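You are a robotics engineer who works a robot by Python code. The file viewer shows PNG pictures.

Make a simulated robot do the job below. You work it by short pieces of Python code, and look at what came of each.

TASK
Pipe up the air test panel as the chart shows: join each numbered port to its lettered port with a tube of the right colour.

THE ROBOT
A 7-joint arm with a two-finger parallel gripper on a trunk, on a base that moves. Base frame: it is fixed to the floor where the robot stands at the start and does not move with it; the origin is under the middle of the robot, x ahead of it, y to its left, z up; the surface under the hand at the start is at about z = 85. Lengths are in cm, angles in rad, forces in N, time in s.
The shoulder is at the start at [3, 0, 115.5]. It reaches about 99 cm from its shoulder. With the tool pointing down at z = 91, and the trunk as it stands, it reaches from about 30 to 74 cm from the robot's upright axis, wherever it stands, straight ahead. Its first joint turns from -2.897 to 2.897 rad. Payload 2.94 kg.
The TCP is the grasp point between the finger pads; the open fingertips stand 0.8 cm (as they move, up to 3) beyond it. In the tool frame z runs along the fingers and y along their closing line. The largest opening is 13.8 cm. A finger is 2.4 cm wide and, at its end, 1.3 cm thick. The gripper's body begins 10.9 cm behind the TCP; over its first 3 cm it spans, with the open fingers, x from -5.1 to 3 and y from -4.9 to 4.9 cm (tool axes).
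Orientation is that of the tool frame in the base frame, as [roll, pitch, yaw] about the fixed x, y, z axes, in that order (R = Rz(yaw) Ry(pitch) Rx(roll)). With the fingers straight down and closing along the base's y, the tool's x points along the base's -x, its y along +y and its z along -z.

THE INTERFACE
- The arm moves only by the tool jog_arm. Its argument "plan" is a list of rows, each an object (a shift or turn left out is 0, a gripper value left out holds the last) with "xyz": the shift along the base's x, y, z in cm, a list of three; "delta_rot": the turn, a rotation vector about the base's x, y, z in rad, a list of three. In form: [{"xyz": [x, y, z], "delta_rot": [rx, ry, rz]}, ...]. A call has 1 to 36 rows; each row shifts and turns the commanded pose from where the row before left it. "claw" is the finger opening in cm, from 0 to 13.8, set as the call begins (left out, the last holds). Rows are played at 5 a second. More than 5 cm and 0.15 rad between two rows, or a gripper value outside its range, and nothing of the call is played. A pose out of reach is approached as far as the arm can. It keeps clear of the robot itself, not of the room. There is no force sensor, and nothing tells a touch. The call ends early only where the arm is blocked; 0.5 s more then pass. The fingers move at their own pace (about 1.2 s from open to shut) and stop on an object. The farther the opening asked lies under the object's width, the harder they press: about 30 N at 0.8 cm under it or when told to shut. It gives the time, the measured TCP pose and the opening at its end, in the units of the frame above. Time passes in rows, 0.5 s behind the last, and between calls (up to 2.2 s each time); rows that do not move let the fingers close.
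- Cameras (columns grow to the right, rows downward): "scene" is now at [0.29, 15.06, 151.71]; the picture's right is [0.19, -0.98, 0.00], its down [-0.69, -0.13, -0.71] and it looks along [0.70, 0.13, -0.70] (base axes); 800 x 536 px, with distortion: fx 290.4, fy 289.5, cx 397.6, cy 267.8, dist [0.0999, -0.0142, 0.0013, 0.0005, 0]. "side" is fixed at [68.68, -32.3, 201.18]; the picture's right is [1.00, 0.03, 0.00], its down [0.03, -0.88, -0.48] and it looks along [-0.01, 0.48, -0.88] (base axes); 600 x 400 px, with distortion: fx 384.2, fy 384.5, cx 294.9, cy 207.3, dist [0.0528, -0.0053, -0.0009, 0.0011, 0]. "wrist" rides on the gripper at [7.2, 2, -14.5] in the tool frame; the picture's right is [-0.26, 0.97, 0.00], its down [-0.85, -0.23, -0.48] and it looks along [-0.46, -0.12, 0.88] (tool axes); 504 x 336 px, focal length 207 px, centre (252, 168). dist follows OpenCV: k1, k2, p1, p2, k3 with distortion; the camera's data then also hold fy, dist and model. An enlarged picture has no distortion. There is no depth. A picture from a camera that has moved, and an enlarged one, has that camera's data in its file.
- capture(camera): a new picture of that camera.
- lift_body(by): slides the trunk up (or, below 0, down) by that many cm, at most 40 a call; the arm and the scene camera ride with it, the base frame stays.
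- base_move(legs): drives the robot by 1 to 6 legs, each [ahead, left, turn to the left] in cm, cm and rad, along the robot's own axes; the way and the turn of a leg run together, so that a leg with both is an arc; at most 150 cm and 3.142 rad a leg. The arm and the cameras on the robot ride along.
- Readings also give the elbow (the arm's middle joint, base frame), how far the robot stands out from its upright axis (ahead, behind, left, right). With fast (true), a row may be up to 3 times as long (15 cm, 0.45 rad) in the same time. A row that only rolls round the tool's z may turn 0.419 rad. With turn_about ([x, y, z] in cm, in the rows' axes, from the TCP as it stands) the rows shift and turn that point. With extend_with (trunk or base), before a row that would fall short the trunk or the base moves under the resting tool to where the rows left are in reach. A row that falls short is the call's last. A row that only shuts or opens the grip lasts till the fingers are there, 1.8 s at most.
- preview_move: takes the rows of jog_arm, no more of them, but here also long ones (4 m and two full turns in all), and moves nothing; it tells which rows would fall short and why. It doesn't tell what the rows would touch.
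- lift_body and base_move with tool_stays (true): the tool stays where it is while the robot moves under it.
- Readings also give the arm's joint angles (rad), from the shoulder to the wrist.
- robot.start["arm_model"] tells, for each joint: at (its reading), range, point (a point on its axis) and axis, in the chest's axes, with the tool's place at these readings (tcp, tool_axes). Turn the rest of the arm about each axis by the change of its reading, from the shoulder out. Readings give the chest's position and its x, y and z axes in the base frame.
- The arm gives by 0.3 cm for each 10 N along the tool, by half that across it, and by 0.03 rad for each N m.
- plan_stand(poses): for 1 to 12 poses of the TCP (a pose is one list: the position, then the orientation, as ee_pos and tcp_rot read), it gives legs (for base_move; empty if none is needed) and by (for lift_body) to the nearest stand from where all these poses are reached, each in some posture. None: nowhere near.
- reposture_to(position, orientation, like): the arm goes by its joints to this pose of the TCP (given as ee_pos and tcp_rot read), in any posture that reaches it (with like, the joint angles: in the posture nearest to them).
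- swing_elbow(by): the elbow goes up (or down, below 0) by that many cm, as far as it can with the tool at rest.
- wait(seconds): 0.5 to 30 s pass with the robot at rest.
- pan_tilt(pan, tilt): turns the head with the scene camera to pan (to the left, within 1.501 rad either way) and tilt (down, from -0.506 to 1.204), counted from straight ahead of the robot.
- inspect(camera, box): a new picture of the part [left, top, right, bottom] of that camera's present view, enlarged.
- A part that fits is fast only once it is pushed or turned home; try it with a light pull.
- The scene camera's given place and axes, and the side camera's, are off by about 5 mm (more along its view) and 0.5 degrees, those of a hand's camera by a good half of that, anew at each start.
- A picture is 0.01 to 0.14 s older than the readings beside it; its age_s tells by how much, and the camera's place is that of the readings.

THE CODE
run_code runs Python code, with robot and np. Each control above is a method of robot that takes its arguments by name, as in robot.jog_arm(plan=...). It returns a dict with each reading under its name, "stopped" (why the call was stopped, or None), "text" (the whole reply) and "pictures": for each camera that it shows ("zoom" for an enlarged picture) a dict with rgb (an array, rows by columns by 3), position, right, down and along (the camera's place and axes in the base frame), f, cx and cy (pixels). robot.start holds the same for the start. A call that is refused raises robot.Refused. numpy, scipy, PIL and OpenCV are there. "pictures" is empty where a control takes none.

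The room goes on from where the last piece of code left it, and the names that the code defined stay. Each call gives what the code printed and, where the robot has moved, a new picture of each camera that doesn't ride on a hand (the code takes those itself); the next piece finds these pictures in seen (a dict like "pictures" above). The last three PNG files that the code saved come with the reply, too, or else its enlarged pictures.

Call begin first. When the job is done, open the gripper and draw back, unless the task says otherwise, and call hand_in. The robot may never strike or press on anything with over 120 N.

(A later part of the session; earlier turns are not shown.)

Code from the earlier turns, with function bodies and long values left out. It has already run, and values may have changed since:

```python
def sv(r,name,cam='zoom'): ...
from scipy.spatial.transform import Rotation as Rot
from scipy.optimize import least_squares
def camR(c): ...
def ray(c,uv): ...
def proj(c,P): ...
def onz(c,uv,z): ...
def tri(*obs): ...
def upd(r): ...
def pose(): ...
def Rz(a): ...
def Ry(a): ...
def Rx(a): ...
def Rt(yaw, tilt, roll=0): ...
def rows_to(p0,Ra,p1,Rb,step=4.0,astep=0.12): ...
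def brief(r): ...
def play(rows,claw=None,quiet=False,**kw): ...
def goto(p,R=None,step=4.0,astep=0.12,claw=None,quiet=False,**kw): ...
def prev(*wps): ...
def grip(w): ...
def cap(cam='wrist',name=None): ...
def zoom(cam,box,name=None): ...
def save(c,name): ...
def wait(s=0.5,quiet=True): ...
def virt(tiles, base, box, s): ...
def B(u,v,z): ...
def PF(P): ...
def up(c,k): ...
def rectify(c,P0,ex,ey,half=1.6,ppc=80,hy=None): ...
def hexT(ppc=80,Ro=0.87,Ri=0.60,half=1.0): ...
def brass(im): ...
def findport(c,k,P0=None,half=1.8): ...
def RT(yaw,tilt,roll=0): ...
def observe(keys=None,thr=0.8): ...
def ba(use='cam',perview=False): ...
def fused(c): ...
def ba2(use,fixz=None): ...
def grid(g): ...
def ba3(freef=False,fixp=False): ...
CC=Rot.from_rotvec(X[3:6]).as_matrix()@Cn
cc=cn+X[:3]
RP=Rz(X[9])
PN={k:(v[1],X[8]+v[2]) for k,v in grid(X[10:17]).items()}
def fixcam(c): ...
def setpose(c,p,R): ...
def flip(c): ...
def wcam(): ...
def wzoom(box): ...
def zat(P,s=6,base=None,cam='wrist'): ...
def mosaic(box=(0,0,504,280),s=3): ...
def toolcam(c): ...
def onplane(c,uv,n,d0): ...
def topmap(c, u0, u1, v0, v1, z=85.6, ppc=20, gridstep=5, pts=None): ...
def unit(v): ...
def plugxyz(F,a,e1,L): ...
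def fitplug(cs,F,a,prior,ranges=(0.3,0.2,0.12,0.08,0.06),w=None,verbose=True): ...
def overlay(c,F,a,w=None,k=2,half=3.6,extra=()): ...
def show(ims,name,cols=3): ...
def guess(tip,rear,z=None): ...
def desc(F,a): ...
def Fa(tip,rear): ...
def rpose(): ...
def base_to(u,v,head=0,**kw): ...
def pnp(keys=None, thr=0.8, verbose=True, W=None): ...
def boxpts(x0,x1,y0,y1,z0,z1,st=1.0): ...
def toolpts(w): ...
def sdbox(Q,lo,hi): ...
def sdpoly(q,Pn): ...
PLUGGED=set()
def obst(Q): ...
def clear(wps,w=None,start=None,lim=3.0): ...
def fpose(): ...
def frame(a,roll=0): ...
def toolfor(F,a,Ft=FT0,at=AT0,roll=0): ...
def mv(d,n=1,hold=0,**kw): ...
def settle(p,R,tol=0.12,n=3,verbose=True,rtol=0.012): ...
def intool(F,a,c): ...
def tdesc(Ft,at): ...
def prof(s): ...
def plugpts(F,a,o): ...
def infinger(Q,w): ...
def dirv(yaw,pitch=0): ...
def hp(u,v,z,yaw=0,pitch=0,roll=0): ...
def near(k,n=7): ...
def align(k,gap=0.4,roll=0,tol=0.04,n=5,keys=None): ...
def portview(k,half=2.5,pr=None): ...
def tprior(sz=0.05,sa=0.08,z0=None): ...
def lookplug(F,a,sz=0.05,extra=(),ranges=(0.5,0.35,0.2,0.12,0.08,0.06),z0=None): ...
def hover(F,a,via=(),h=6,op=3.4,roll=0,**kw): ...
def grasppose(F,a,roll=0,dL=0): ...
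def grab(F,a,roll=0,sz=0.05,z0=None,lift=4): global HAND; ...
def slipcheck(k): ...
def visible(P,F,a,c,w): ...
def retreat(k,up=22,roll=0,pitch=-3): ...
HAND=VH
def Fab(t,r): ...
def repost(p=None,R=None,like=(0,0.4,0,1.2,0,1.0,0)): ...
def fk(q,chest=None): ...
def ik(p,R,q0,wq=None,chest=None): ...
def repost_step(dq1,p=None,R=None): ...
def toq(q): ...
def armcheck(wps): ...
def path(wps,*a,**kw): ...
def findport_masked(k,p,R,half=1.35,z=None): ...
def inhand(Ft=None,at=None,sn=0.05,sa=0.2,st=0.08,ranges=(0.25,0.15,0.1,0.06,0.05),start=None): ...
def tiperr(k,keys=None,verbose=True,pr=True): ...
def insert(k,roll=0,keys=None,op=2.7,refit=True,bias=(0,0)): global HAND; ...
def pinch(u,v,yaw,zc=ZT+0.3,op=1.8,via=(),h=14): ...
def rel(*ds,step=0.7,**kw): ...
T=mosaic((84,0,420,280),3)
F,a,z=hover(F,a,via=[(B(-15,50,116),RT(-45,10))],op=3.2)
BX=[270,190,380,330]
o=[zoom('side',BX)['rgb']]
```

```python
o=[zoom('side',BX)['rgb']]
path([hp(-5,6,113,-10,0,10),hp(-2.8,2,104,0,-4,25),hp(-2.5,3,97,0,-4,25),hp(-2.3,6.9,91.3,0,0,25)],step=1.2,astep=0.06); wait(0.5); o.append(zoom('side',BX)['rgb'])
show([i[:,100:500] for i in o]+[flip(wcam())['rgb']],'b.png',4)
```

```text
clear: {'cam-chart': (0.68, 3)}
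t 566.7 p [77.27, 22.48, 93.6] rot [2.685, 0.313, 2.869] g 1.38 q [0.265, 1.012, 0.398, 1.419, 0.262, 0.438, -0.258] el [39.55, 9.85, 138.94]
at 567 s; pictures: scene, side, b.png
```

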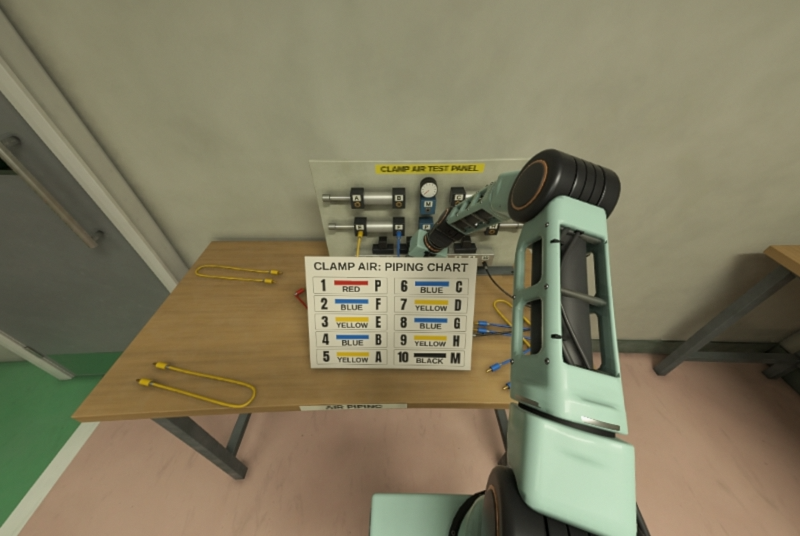

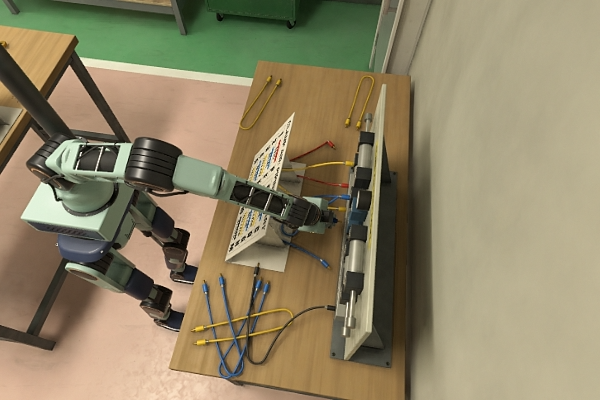

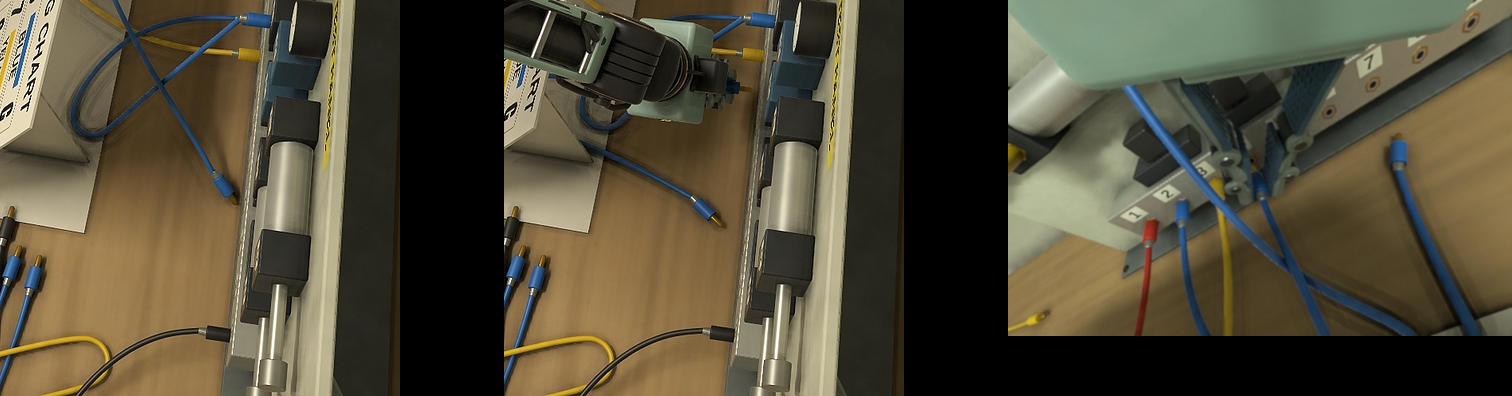

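```python
W=flip(wcam()); Fg,ag=Fab(onz(W,(1397-1008,134),85.74),onz(W,(1400-1008,168),85.74)); print(desc(Fg,ag))
insert('4',roll=25,keys=['5','6','7','8','9','P','G'],op=2.5)
v,z=PN['4']
path([hp(-1.0,v-1.3,z+2.7,roll=25),hp(-2.0,v-5,z+6,0,-3,25),hp(-2.4,v-9,z+14,0,-4,15),hp(-3,v-11,z+18,0,-4,0)],step=1.5,quiet=True,check=None)
grip(6); wait(0.5)
T=mosaic((126,28,378,196),3); topmap(T,-18,2,-18,14,z=85.7,ppc=20,gridstep=2).save('b.png')
```

```text
F [-3.42 -6.54 85.74] yaw -34.7 pitch 0.0
fit n 51 med err 0.01 out 0 sd [0.027 0.01  0.052 0.006 0.006]
Ft [-1.39 -0.01  3.27] tilt 18.8 yaw -0.3 tip [-2.71 -0.02  3.72]
  tip [-0.31 -0.02  0.05] y-0.8 p0.7 n 2 tries 1 port seen at [0.   0.02 0.01] 0.98
  tip [-0.1  -0.04 -0.15] y-0.6 p0.5 n 2   lag 0.09
  tip [-0.08 -0.05 -0.  ] y-0.6 p0.1 n 2   lag 0.37
  tip [ 0.4  -0.09  0.18] y-0.6 p0.6 n 2   lag 0.19
  tip [ 0.79 -0.07  0.17] y-0.5 p0.4 n 2   lag 0.31 slip -0.00
  tip [ 0.93 -0.01  0.09] y-0.4 p0.0 n 2   lag 0.62 slip 0.03
  tip [ 1.32 -0.02  0.1 ] y-0.4 p0.0 n 2   lag 0.58 slip 0.03
  tip [ 1.35 -0.04  0.1 ] y-0.8 p0.7 n 2   pull test: moved 0.02
PLUGGED ['1', '10', '2', '3', '4', 'E', 'F']
t 580.5 p [75.43, 12.41, 112.04] rot [3.137, 0.257, 3.017] g 5.94 q [0.061, 0.709, 0.098, 1.234, -0.068, 0.946, 0.024] el [34.89, 16.49, 147.29]
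at 581 s; pictures: scene, side, a.png, b.png
```

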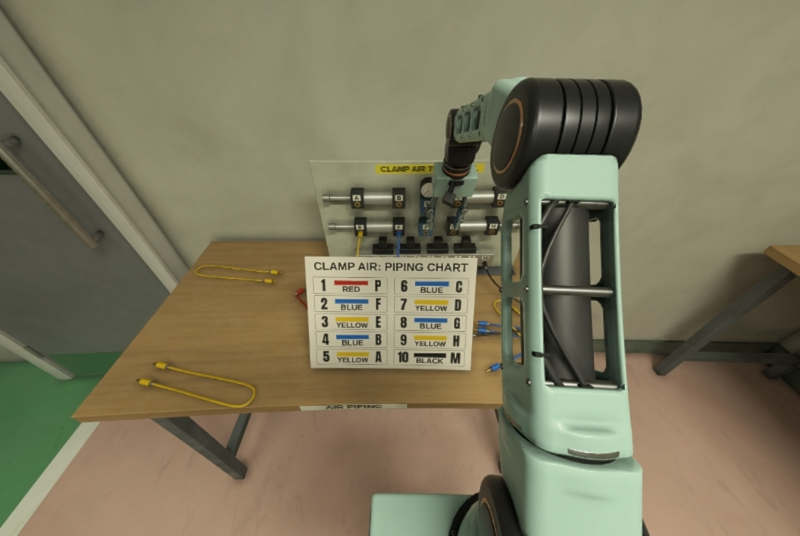

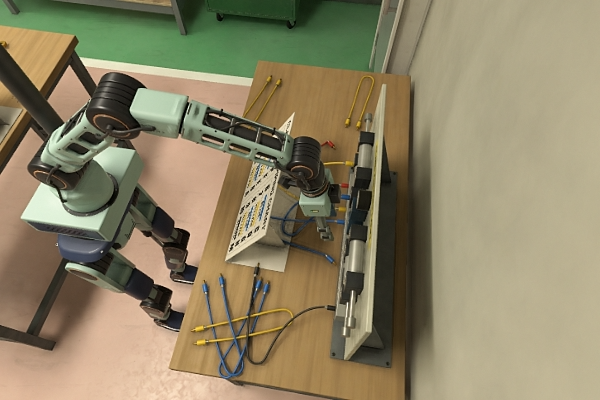

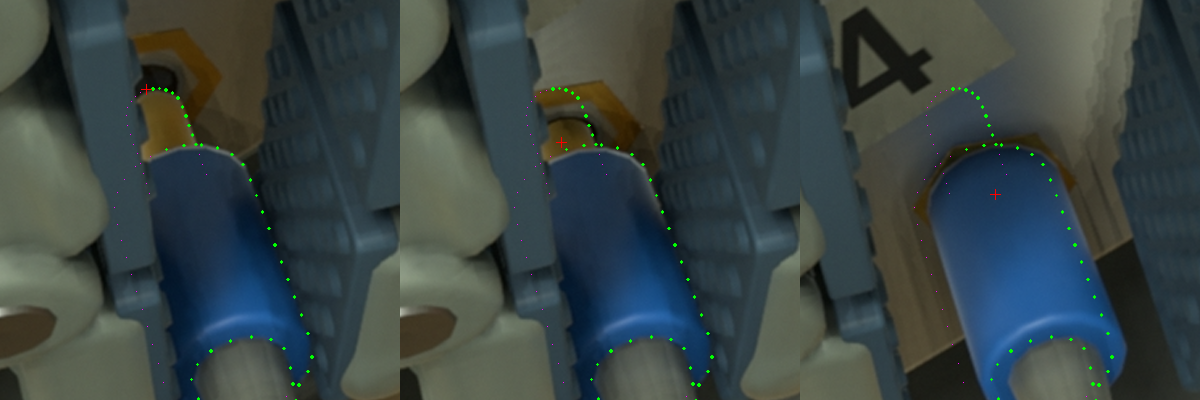

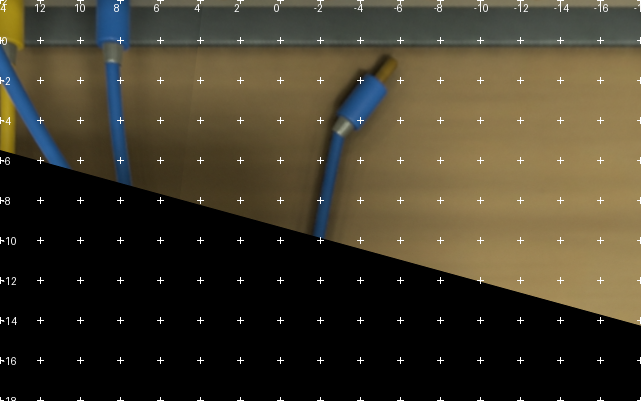

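```python
F,a=Fa((-0.9,-5.7),(-4.6,-2.9)); F,a,z=lookplug(F,a)
F,a,z=hover(F,a,op=3.0); print(armcheck([grasppose(F,a)])); clear([grasppose(F,a)])
grab(F,a,lift=1.2)
path([hp(-2.5,-4,87,-20),hp(-2.5,-3.5,87,-5),hp(-2.5,-3,92,-8,3),hp(-2.6,-2,103,-8,-3),hp(-3,1,110,-5,-3),hp(-2.5,8.5,114.1,0)],step=1.2,astep=0.05)
show([flip(wcam())['rgb'],zoom('side',[270,150,380,290])['rgb'][:,100:500]],'b.png')
```

```text
fit n 83 med err 0.007 out 0 sd [0.016 0.007 0.047 0.008 0.008]
   F [-2.18 -4.79 85.86] yaw -38.1 pitch 2.7
clear: {'tip-panel': (0.65, 1), 'fing2-panel': (0.55, 0), 'fing-panel': (1.18, 1), 'body-panel': (1.91, 0)}
fit n 79 med err 0.007 out 3 sd [0.021 0.025 0.04  0.004 0.006]
   F [-2.15 -4.68 85.76] yaw -37.6 pitch 0.9
(np.float64(1.0886937023407781), np.float64(2.7708426771522436))
clear: {'tip-panel': (0.65, 0), 'fing-panel': (1.06, 0), 'fing2-panel': (0.51, 0), 'body-panel': (1.56, 0), 'tip-table': (0.1, 0), 'wrist-chart': (2.73, 0), 'fing2-table': (2.27, 0)}
fit n 77 med err 0.008 out 0 sd [0.024 0.03  0.039 0.004 0.006]
   F [-2.1  -4.63 85.74] yaw -37.5 pitch 0.6
fit n 77 med err 0.007 out 0 sd [0.026 0.033 0.038 0.004 0.006]
   F [-2.14 -4.59 85.73] yaw -37.5 pitch 0.4
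   before closing Ft [-1.28 -0.09  3.31] tilt 20.1 yaw 0.1
   grip 1.4
fit n 51 med err 0.007 out 0 sd [0.027 0.011 0.052 0.006 0.006]
Ft [-1.34 -0.01  3.32] tilt 19.1 yaw -0.8 tip [-2.66 -0.03  3.78]
arm: min q2 0.66 forearm-chart 2.9
clear: {'tip-table': (1.42, 0), 'tip-panel': (1.11, 0), 'fing-panel': (1.13, 0), 'fing2-panel': (1.01, 0), 'body-panel': (1.42, 0), 'wrist-chart': (1.82, 1), 'cam-chart': (0.02, 3)}
t 599.3 p [77.43, 24.91, 116.61] rot [3.14, 0.332, 3.031] g 1.4 q [-0.101, 0.668, 0.183, 1.194, -0.215, 0.967, 0.297] el [34.14, 20.98, 148.47]
at 599 s; pictures: scene, side, a.png, b.png
```

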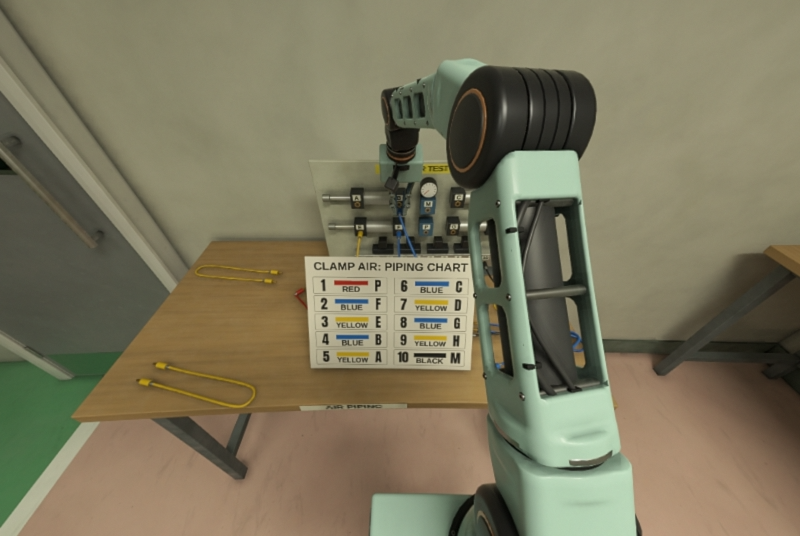

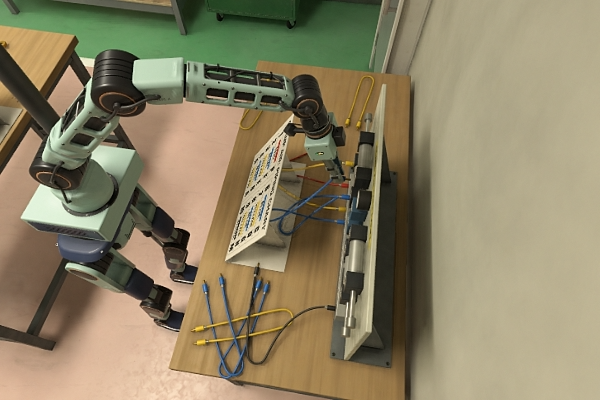

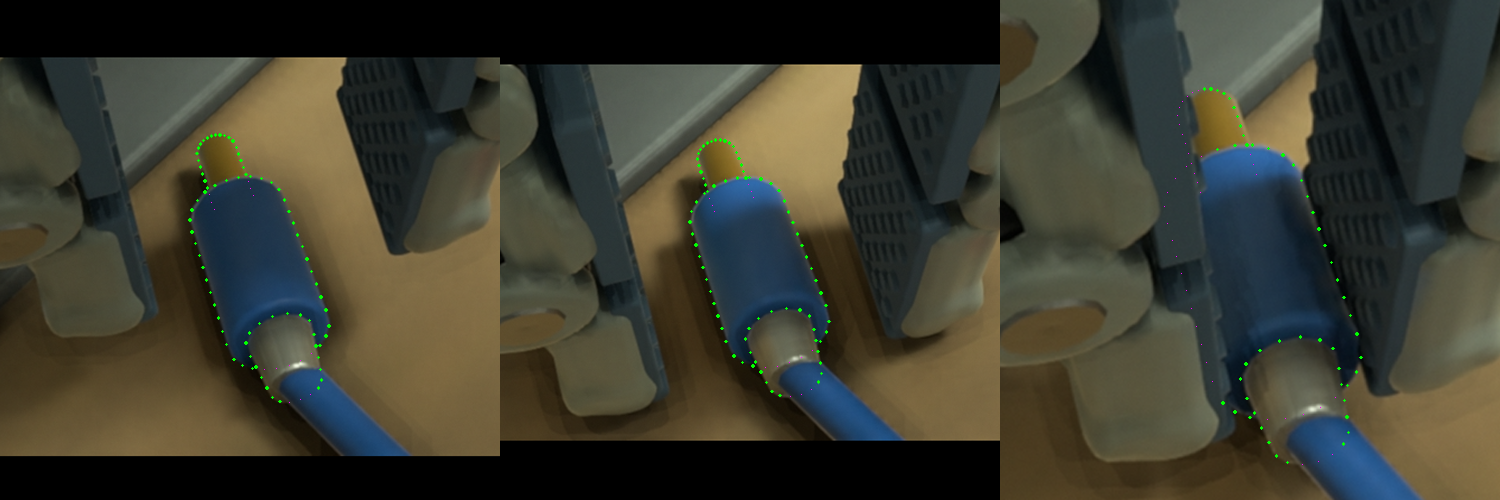

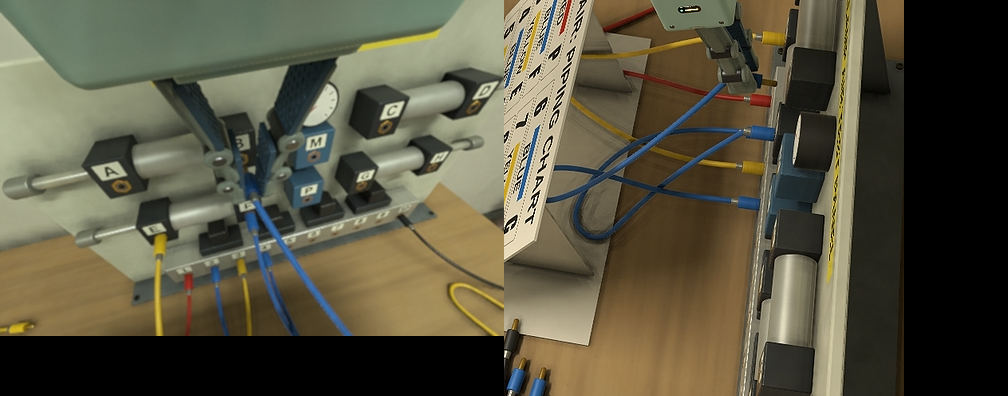

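```python
def linedir(c1,a1,b1,c2,a2,b2):
    n1=np.cross(ray(c1,a1)[1],ray(c1,b1)[1]); n2=np.cross(ray(c2,a2)[1],ray(c2,b2)[1]); d=unit(np.cross(n1,n2))
    if d@RP[:,0]<0: d=-d
    dd=RP.T@d; return np.rad2deg(np.arctan2(dd[1],dd[0])),np.rad2deg(np.arcsin(dd[2]))
Wf=flip(wcam()); Dz=zoom('side',[270,150,380,290])
yw,pt=linedir(Wf,(256,201),(310,275),Dz,(318,86),(250,146)); print(yw,pt)
J=np.array([-5.7,8.5,114.1])
def aboutjoint(J,yaw,pitch,roll=0): return toolfor(B(*J)+3.2*dirv(yaw,pitch),dirv(yaw,pitch),HAND[0],HAND[1],roll)
path([aboutjoint(J+[0,0,1],yw/2,pt/2),aboutjoint(J+[0,0,1],yw,pt)],step=1,astep=0.05); wait(1.5)
o=[zat(B(*J),2.5)['rgb'],zat(B(*J)+[-4,0,-4],6,cam='side')['rgb'][:,100:500]]
path([hp(-2.5,8.5,114.1,0)],step=1,astep=0.05); wait(0.5)
o+=[zat(B(*J)+[-4,0,-4],6,cam='side')['rgb'][:,100:500]]; show(o,'a.png')
```

```text
32.877242379331875 43.334598207016185
clear: {}
t 603.8 p [75.52, 24.44, 117.72] rot [-3.125, 1.094, -2.661] g 1.4 q [0.881, 0.782, 1.133, 1.939, -0.304, -0.099, -0.529] el [25.87, 0.53, 147.08]  
clear: {}
t 609.7 p [77.45, 24.94, 116.79] rot [-3.14, 0.334, 3.031] g 1.36 q [-0.112, 0.667, 0.175, 1.19, -0.213, 0.97, 0.3] el [34.37, 21.39, 148.83]
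at 610 s; pictures: scene, side, a.png
```

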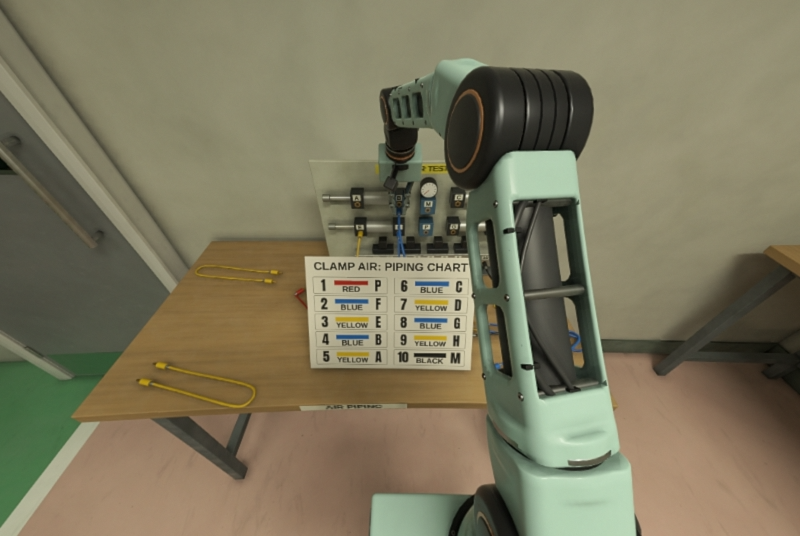

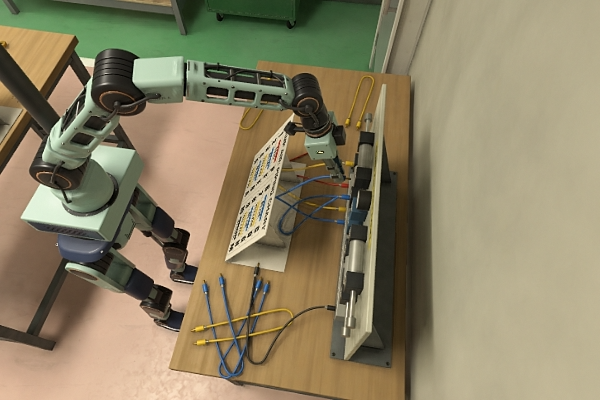

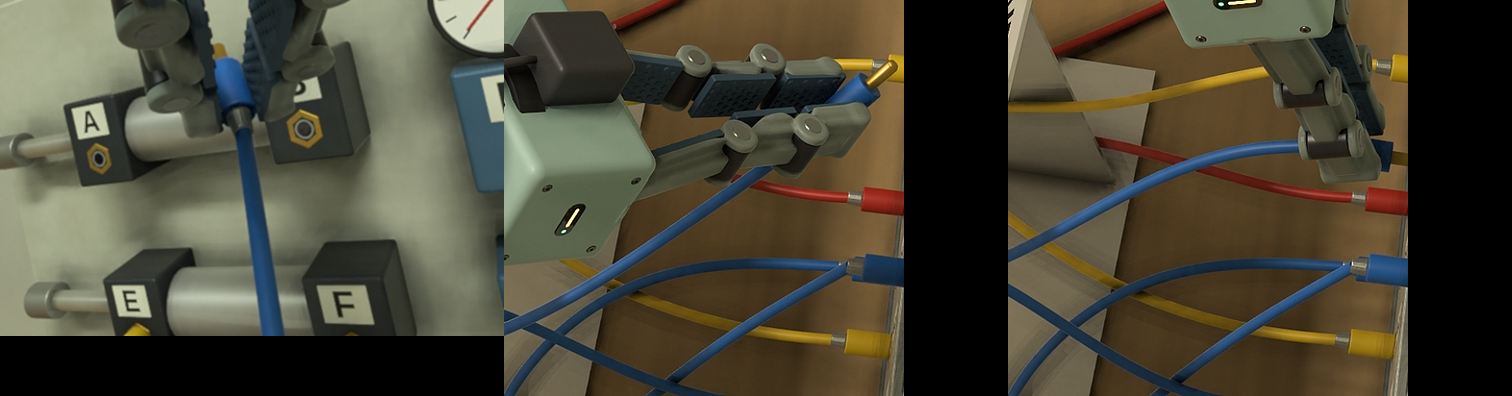

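```python
def pnp(keys=None,thr=0.8,verbose=True,W=None,target=None):
    W=W or wcam(); obs={}
    for k in keys or list(PN):
        if k in PLUGGED: continue
        P0=B(0,*PN[k]); u,v=proj(W,P0)
        if not(8<u<496 and 6<v<262): continue
        z=zat(P0,6,W); P,s,im=findport(z,k)
        if s>thr:
            q=camR(W)@(P-W['position']); obs[k]=q[:2]/q[2]
    def un(x): return W['p']+x[:3],Rot.from_rotvec(x[3:]).as_matrix()@W['R']
    def res(x):
        p,R=un(x); out=list(x[:3]/0.1)+list(x[3:]/0.0012)
        for k,m in obs.items():
            q=CC@R.T@(B(0,*PN[k])-p-R@cc); out+=list((q[:2]/q[2]-m)/(0.0004 if k!=target else 0.0008))
        return np.array(out)
    s=least_squares(res,np.zeros(6),loss='soft_l1'); p,R=un(s.x)
    if target and PF(p+R@(HAND[0]+1.4*HAND[1]))[0]<0.1:
        off,sc,vis=findport_masked(target,p,R)
        if sc>0.9:
            q=CC@R.T@(B(0,*PN[target])+RP@off-p-R@cc); obs[target]=q[:2]/q[2]
            s=least_squares(res,s.x,loss='soft_l1'); p,R=un(s.x)
    if verbose: print('pnp',list(obs),'d(uvz)',(s.x[:3]@RP).round(3),'rms',np.sqrt(np.mean(s.fun[6:]**2)).round(2) if obs else None)
    return p,R,len(obs)
def tiperr(k,keys=None,verbose=True,pr=True):
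    p,R,n=pnp(keys or near(k),verbose=verbose,target=k if keys and len(keys)<8 else None); F=p+R@HAND[0]; a=R@HAND[1]
    e=PF(F+1.4*a)-np.array([0,*PN[k]]); aa=RP.T@a
    if pr: print('  tip',e.round(2),'y%.1f p%.1f'%(np.rad2deg(aa[1]),np.rad2deg(aa[2])),'n',n,end='')
    return e,p,R
insert('B',keys=['A','M','P','C','D','G','H','6','7','8'])
retreat('B',12)
path([(B(-12,2,128),RT(0,15))],claw=13.8,quiet=True); wait(0.5)
V1=mosaic((84,0,420,224),3); save(V1,'b.png'); D1=zoom('side',[280,160,370,250]); save(D1,'c.png')
```

```text
fit n 51 med err 0.009 out 0 sd [0.028 0.011 0.053 0.006 0.007]
Ft [-1.31 -0.01  3.31] tilt 18.9 yaw -0.7 tip [-2.63 -0.03  3.76]
  tip [-0.41  0.    0.01] y-0.1 p0.3 n 10 tries 4 port seen at [ 0.    0.01 -0.  ] 0.97
  tip [-0.15  0.07 -0.01] y-0.1 p0.3 n 10   lag 0.04
  tip [ 0.13  0.04 -0.04] y-0.1 p0.3 n 10   lag 0.05
  tip [ 0.32  0.04 -0.05] y-0.1 p0.0 n 9   lag 0.16
  tip [ 0.76  0.03 -0.05] y-0.1 p-0.2 n 9   lag 0.34 slip 0.11
  tip [ 1.11  0.03 -0.04] y0.0 p-0.5 n 10   lag 0.44 slip 0.10
  tip [ 1.3   0.02 -0.03] y-0.1 p-0.7 n 10   lag 0.60 slip 0.08
  tip [1.3  0.02 0.03] y0.0 p0.5 n 9   pull test: moved -0.00
PLUGGED ['1', '10', '2', '3', '4', 'B', 'E', 'F']
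clear: {'tip-panel': (1.36, 0)}
clear: {}
at 626 s; pictures: scene, side, a.png, b.png, c.png
```

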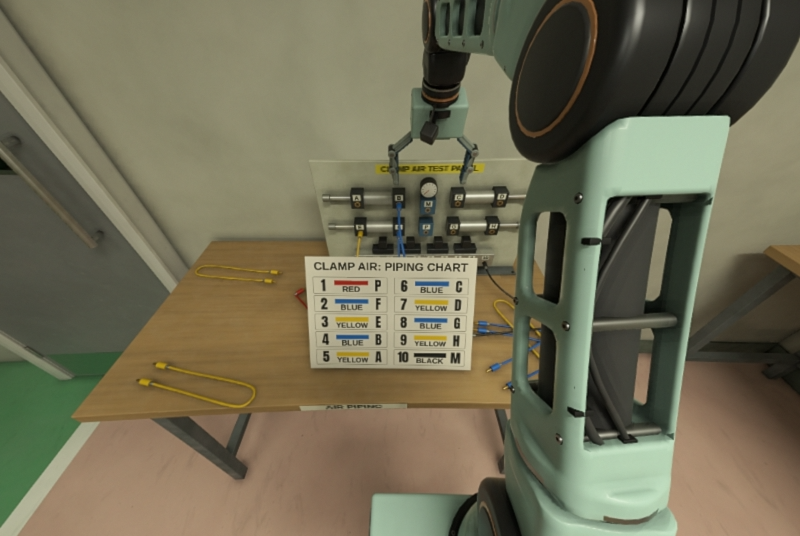

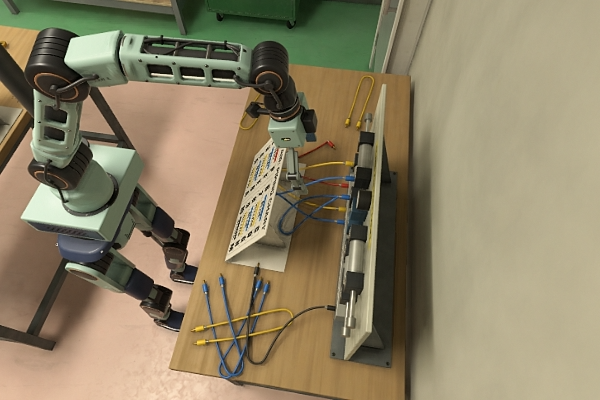

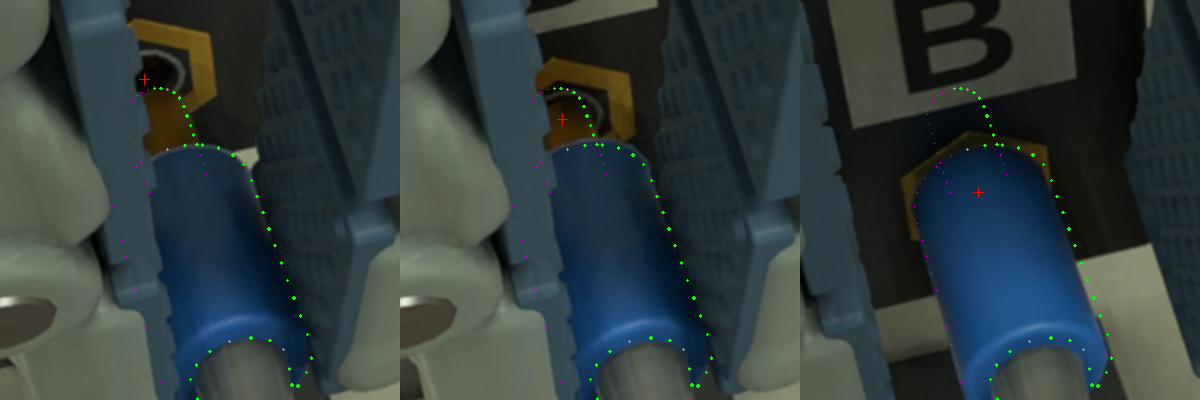

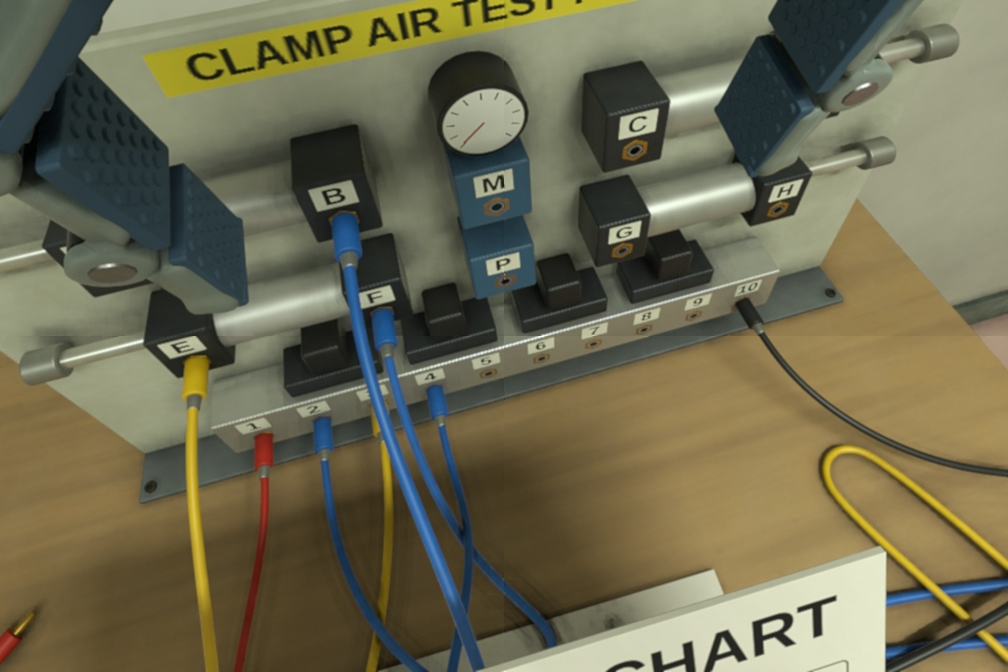

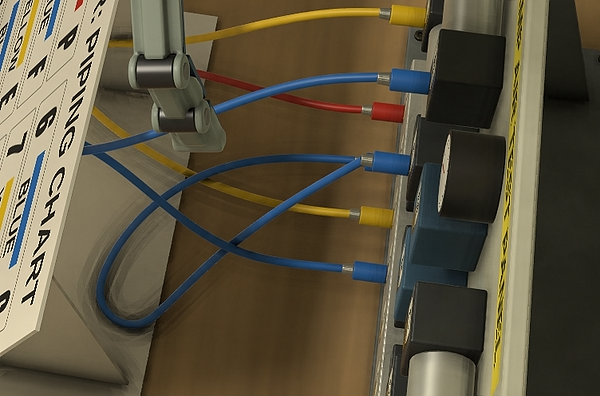

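```python
yw,pt=linedir(V1,(389,355),(420,450),D1,(358,161),(280,212)); print(yw,pt)
Jf=np.array([-3.2,8.5,103.9]); dF=RP.T@dirv(yw,pt)
for u in (-5.1,-7.5): print(Jf+dF*(u+3.2)/dF[0])
base_to(-75,-22)
Rk=RT(0,3,85)
def fork(u,v,z): return B(u,v,z)-Rk@np.array([0,0,2.0]),Rk     # point 1 cm inside the fingertips
wps=[(B(-9,-8,122),RT(0,5,30)),(B(-8,-8,112),RT(0,3,70)),fork(-6.5,1,100.6)]
path(wps,claw=4.6,step=2,astep=0.08); settle(*fork(-6.5,1,100.6))
show([zat(B(-6,7,101),2.5)['rgb'],zoom('side',[280,160,380,290])['rgb'][:,100:500]],'a.png')
```

```text
4.232414524523443 58.518010697530215
[ -5.1     8.359 100.789]
[-7.5    8.182 96.859]
t 628.2 p [67.05, 1.22, 127.92] rot [3.14, 0.259, 3.02] g 13.78 q [0.012, 0.426, 0.185, 1.239, -0.117, 1.225, 0.161] el [25.3, 1.42, 153.82]  
base at [-75.063 -21.742] -0.547786731076739
clear: {}
t 633.3 p [74.57, 16.0, 100.78] rot [1.657, 0.002, 2.965] g 4.59 q [0.37, 1.536, 0.695, 0.88, 0.791, 1.262, -0.609] el [39.83, -12.14, 121.29]  
 err [-0.   -0.22  0.01] [-2. -2.  1.]; err [-0.07  0.05  0.04] [-0. -3.  1.];
at 634 s; pictures: scene, side, a.png
```

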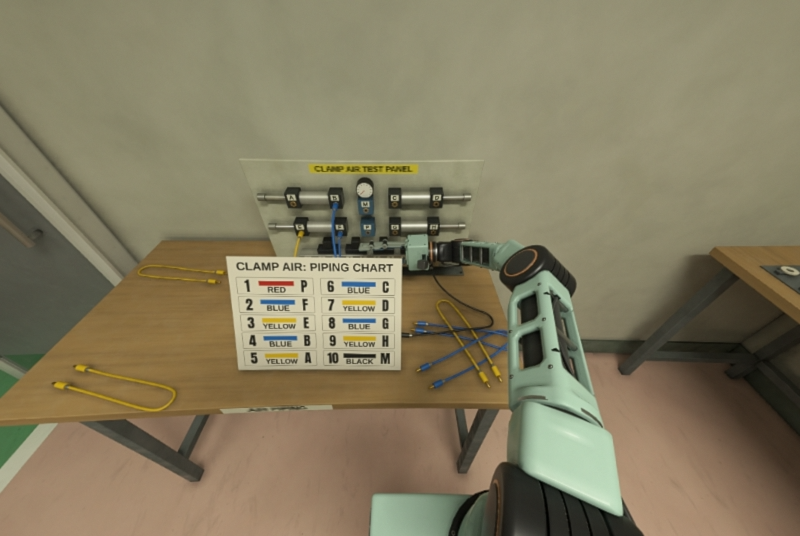

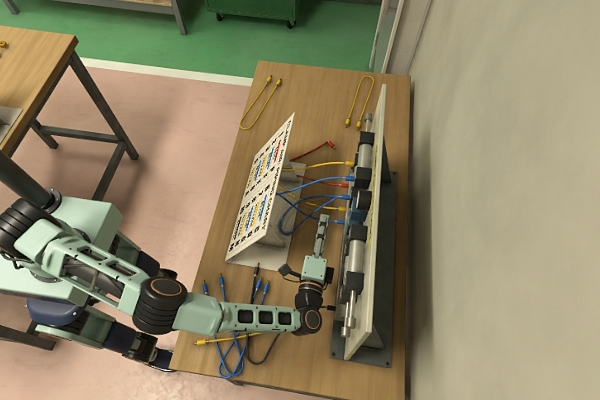

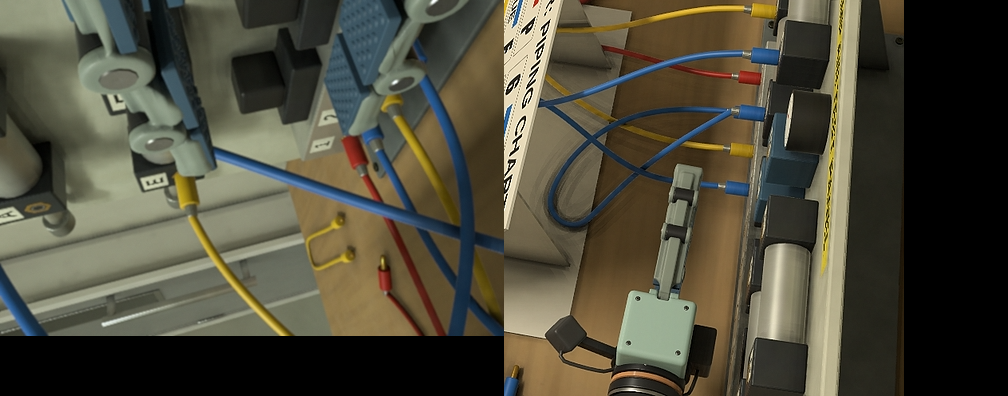

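```python
Rk=RT(0,10,85)
path([fork(-5.4,2,100.0)],claw=5.4,step=1,astep=0.05,quiet=True); settle(*fork(-5.4,2,100.0),verbose=False)
path([fork(-5.4,8.2,100.0)],step=1,quiet=True,check=-1); wait(0.5)
BF=[295,175,365,235]
o=[zat(B(-6,8,101),2.5)['rgb']]
path([fork(-5.4,8.3,106.2)],step=0.6,quiet=True,check=-1); wait(1.5)
o+=[zat(B(-6,8,103),2.5)['rgb'],zoom('side',BF)['rgb'][:,50:550]]; show(o,'a.png')
```

```text
clear: {}
clear: {'tip-plugs': (0.85, 0), 'fing2-plugs': (1.37, 0)}
clear: {'tip-plugs': (0.84, 0), 'fing2-plugs': (1.44, 0), 'cam-chart': (1.59, 0)}
at 643 s; pictures: scene, side, a.png
```

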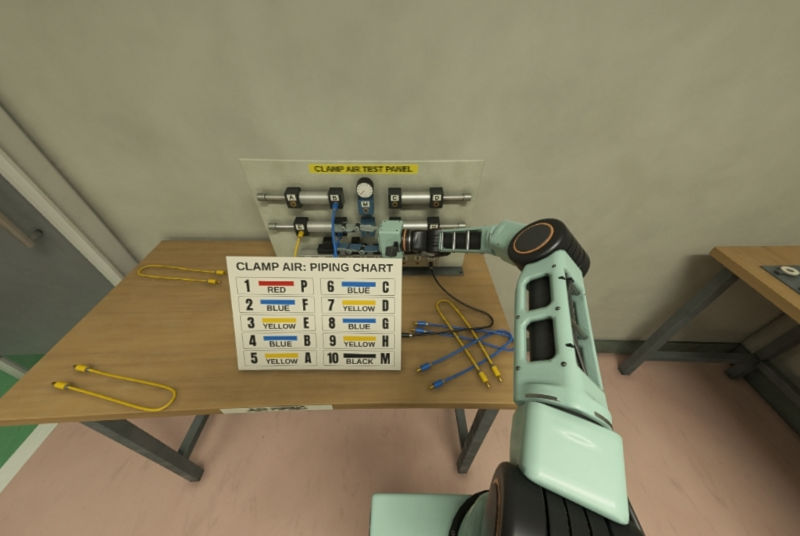

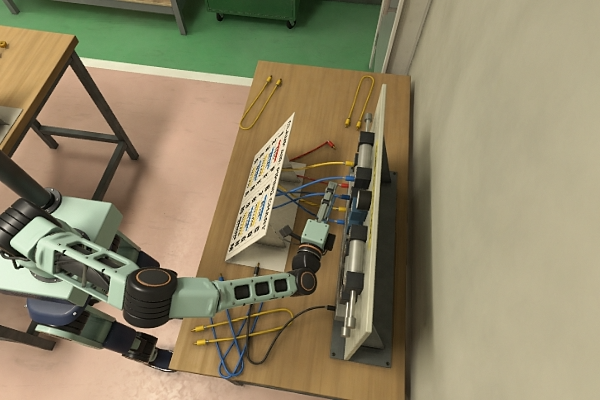

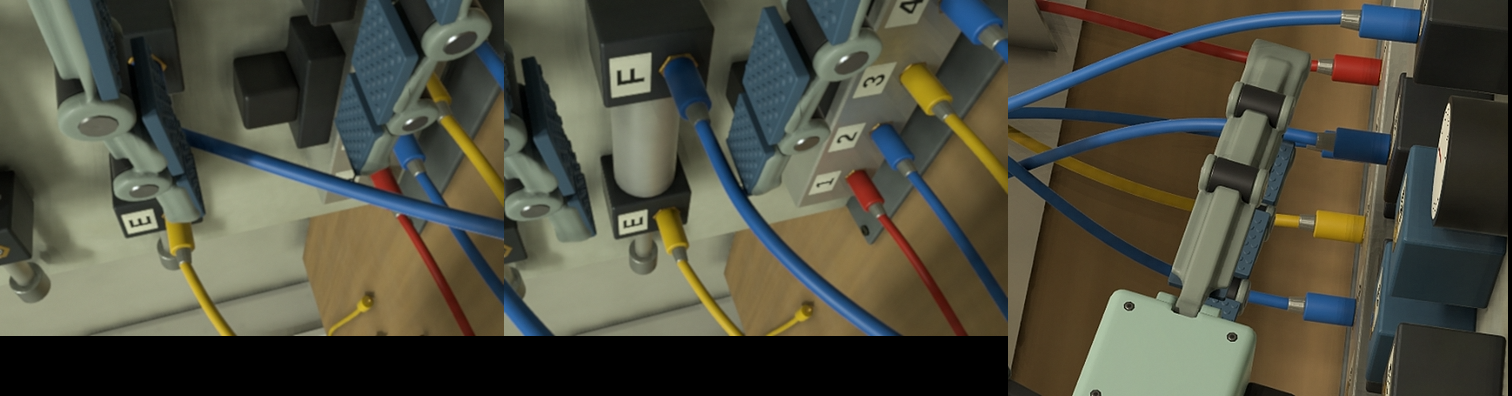

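```python
path([fork(-5.4,8.3,104.0),fork(-5.6,1,104.0)],step=0.8,quiet=True,check=-1); wait(0.5)
o=[zat(B(-6,8,103),2.5)['rgb']]
path([(B(-7.5,-8,112),RT(0,3,70)),(B(-9,-8,122),RT(0,5,30)),(B(-12,-10,131),RT(0,10))],step=2.5,astep=0.1)
o+=[zoom('side',[270,150,370,260])['rgb'][:,50:550]]; show(o,'a.png')
base_to(-75,56)
```

```text
clear: {'tip-plugs': (0.83, 0), 'fing2-plugs': (1.52, 0), 'cam-chart': (1.6, 0)}
clear: {}
t 651.0 p [68.13, 7.41, 130.97] rot [3.14, 0.167, 3.024] g 5.39 q [-0.126, 0.569, 0.178, 0.915, -0.136, 1.504, 0.251] el [29.31, 3.59, 151.1]  
t 658.4 p [78.46, 84.99, 130.83] rot [3.14, 0.164, 3.008] g 5.39 q [-0.126, 0.569, 0.178, 0.913, -0.136, 1.504, 0.251] el [39.51, 81.62, 151.14]  
base at [-74.377  57.289] -1.4212927667278752
at 658 s; pictures: scene, side, a.png
```

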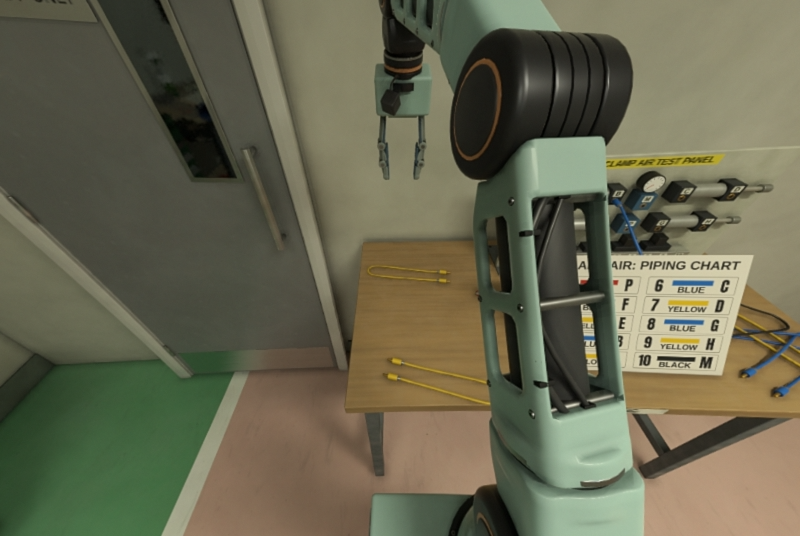

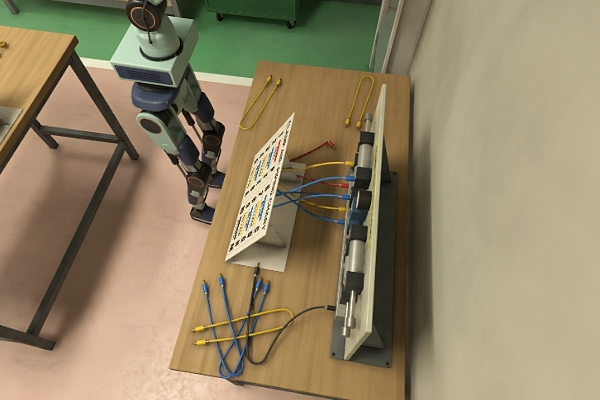

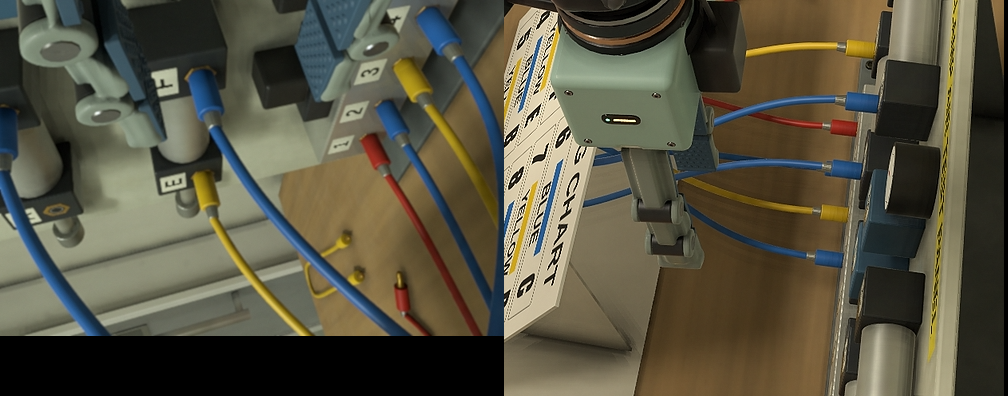

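```python
path([(B(-25,64,118),RT(40,0))],quiet=True,claw=5); wait(0.5)
F,a=Fa((-36.3,73.4),(-37.6,68.9)); F,a,z=lookplug(F,a)
F,a,z=hover(F,a,op=3.2)
grab(F,a,lift=3)
path([hp(-33,70,100,72),hp(-22,68,116,55,5),hp(-10,64,136,15,12),hp(-5,58,157,-10,27)],step=2.5,astep=0.08)
o=[zoom('side',[230,40,420,200])['rgb']]; show(o,'b.png')
```

```text
clear: {}
fit n 83 med err 0.007 out 0 sd [0.007 0.013 0.055 0.003 0.016]
   F [-36.7   71.95  85.93] yaw 73.9 pitch 4.6
arm: min q2 0.18 forearm-chart 9.0
clear: {}
fit n 79 med err 0.007 out 3 sd [0.019 0.03  0.041 0.003 0.007]
   F [-36.67  71.95  85.74] yaw 74.6 pitch 0.8
fit n 77 med err 0.008 out 4 sd [0.02  0.033 0.039 0.003 0.007]
   F [-36.6   71.95  85.74] yaw 74.8 pitch 0.8
fit n 75 med err 0.009 out 2 sd [0.023 0.04  0.04  0.003 0.007]
   F [-36.72  71.88  85.69] yaw 74.7 pitch 0.1
   before closing Ft [-1.29  0.1   3.2 ] tilt 21.1 yaw 0.1
   grip 1.4
fit n 51 med err 0.01 out 1 sd [0.029 0.011 0.054 0.006 0.006]
Ft [-1.29  0.02  3.2 ] tilt 19.7 yaw 0.1 tip [-2.61  0.02  3.68]
arm: min q2 0.17 forearm-chart 9.0
clear: {}
t 677.8 p [80.13, 74.86, 158.37] rot [-3.135, 0.815, 2.847] g 1.4 q [-0.164, 0.386, -0.077, 0.595, -0.164, 1.37, 0.22] el [34.29, 81.6, 154.35]
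at 678 s; pictures: scene, side, a.png, b.png
```

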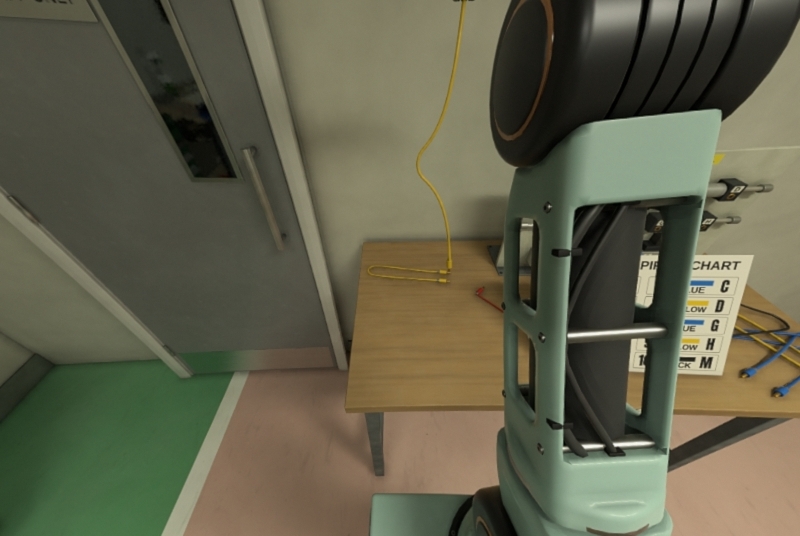

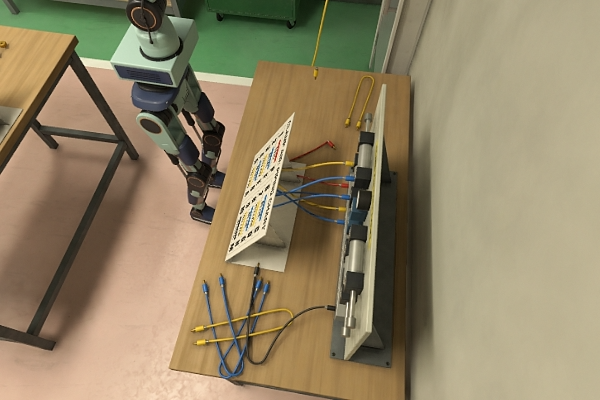

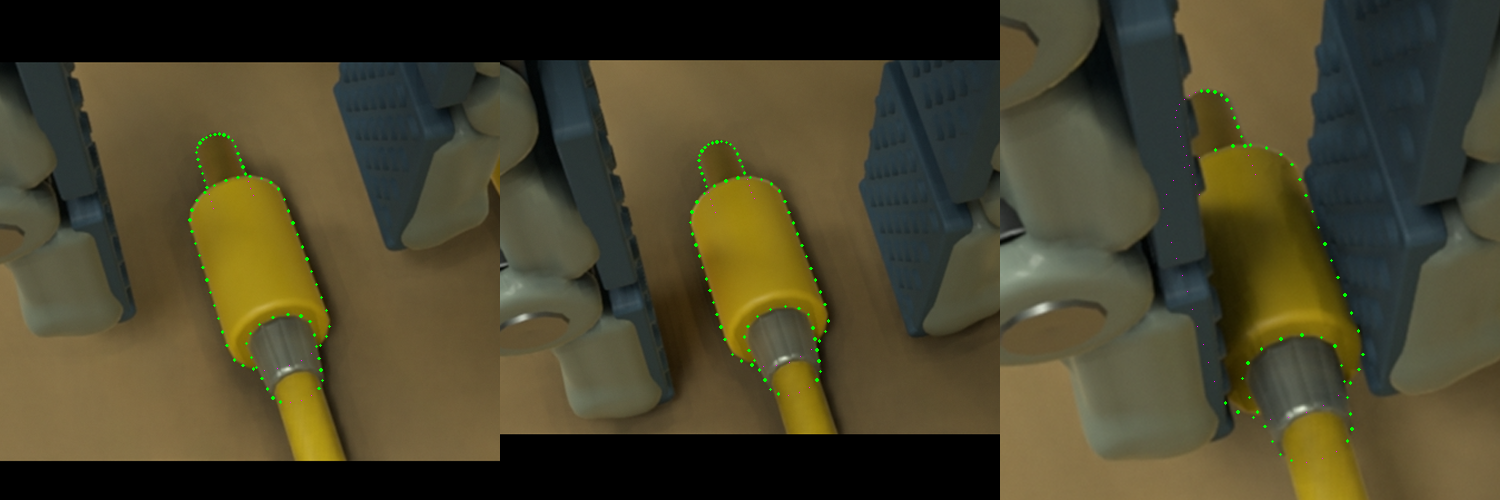

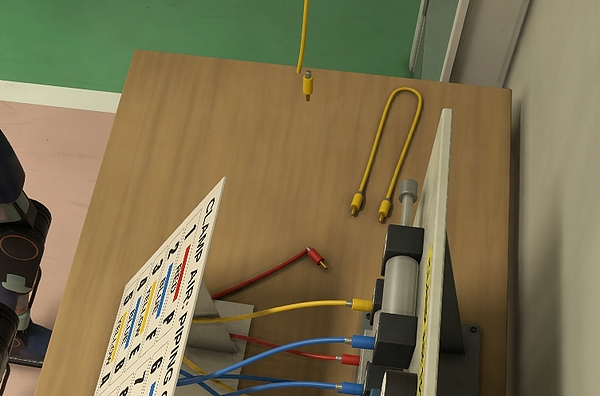

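```python
path([hp(-8,58,162,-5,35)],step=2,astep=0.07,quiet=True)
base_to(-75,-8); wait(1)
path([hp(-3,-16,150,-25,24),hp(-1,-17,138.2,-30,22)],step=2,astep=0.07,quiet=True); wait(2)
o=[zoom('side',BX)['rgb']]
path([hp(-2,-10,135,-30,22),hp(-4,-4,130,-30,20),hp(-6,1,122,-25,10)],step=1,astep=0.05,quiet=True); wait(0.5); o.append(zoom('side',BX)['rgb'])
path([hp(-6,0,113,-10,0,10),hp(-2.6,-1,104,0,-5,15),hp(-2.3,1,97,0,-5,15),hp(-2.2,2.3,91.3,0,0,15)],step=1.2,astep=0.06); wait(0.5); o.append(zoom('side',BX)['rgb'])
show([i[:,130:470] for i in o],'b.png',4); save(flip(wcam()),'a.png')
```

```text
arm: min q2 0.18 forearm-chart 9.0
clear: {}
t 688.4 p [67.98, 10.32, 162.78] rot [-3.138, 0.949, 2.952] g 1.4 q [-0.14, 0.187, -0.054, 0.829, -0.122, 1.185, 0.136] el [18.57, 15.5, 157.3]  
base at [-75.416  -9.11 ] -0.5996579274880487
clear: {}
clear: {}
clear: {'cam-chart': (1.03, 3), 'tip-plugs': (1.96, 3)}
t 708.8 p [76.95, 18.32, 93.89] rot [2.87, 0.333, 2.925] g 1.4 q [0.058, 0.969, 0.227, 1.388, 0.105, 0.438, -0.012] el [39.17, 10.38, 140.32]
at 709 s; pictures: scene, side, b.png, a.png
```

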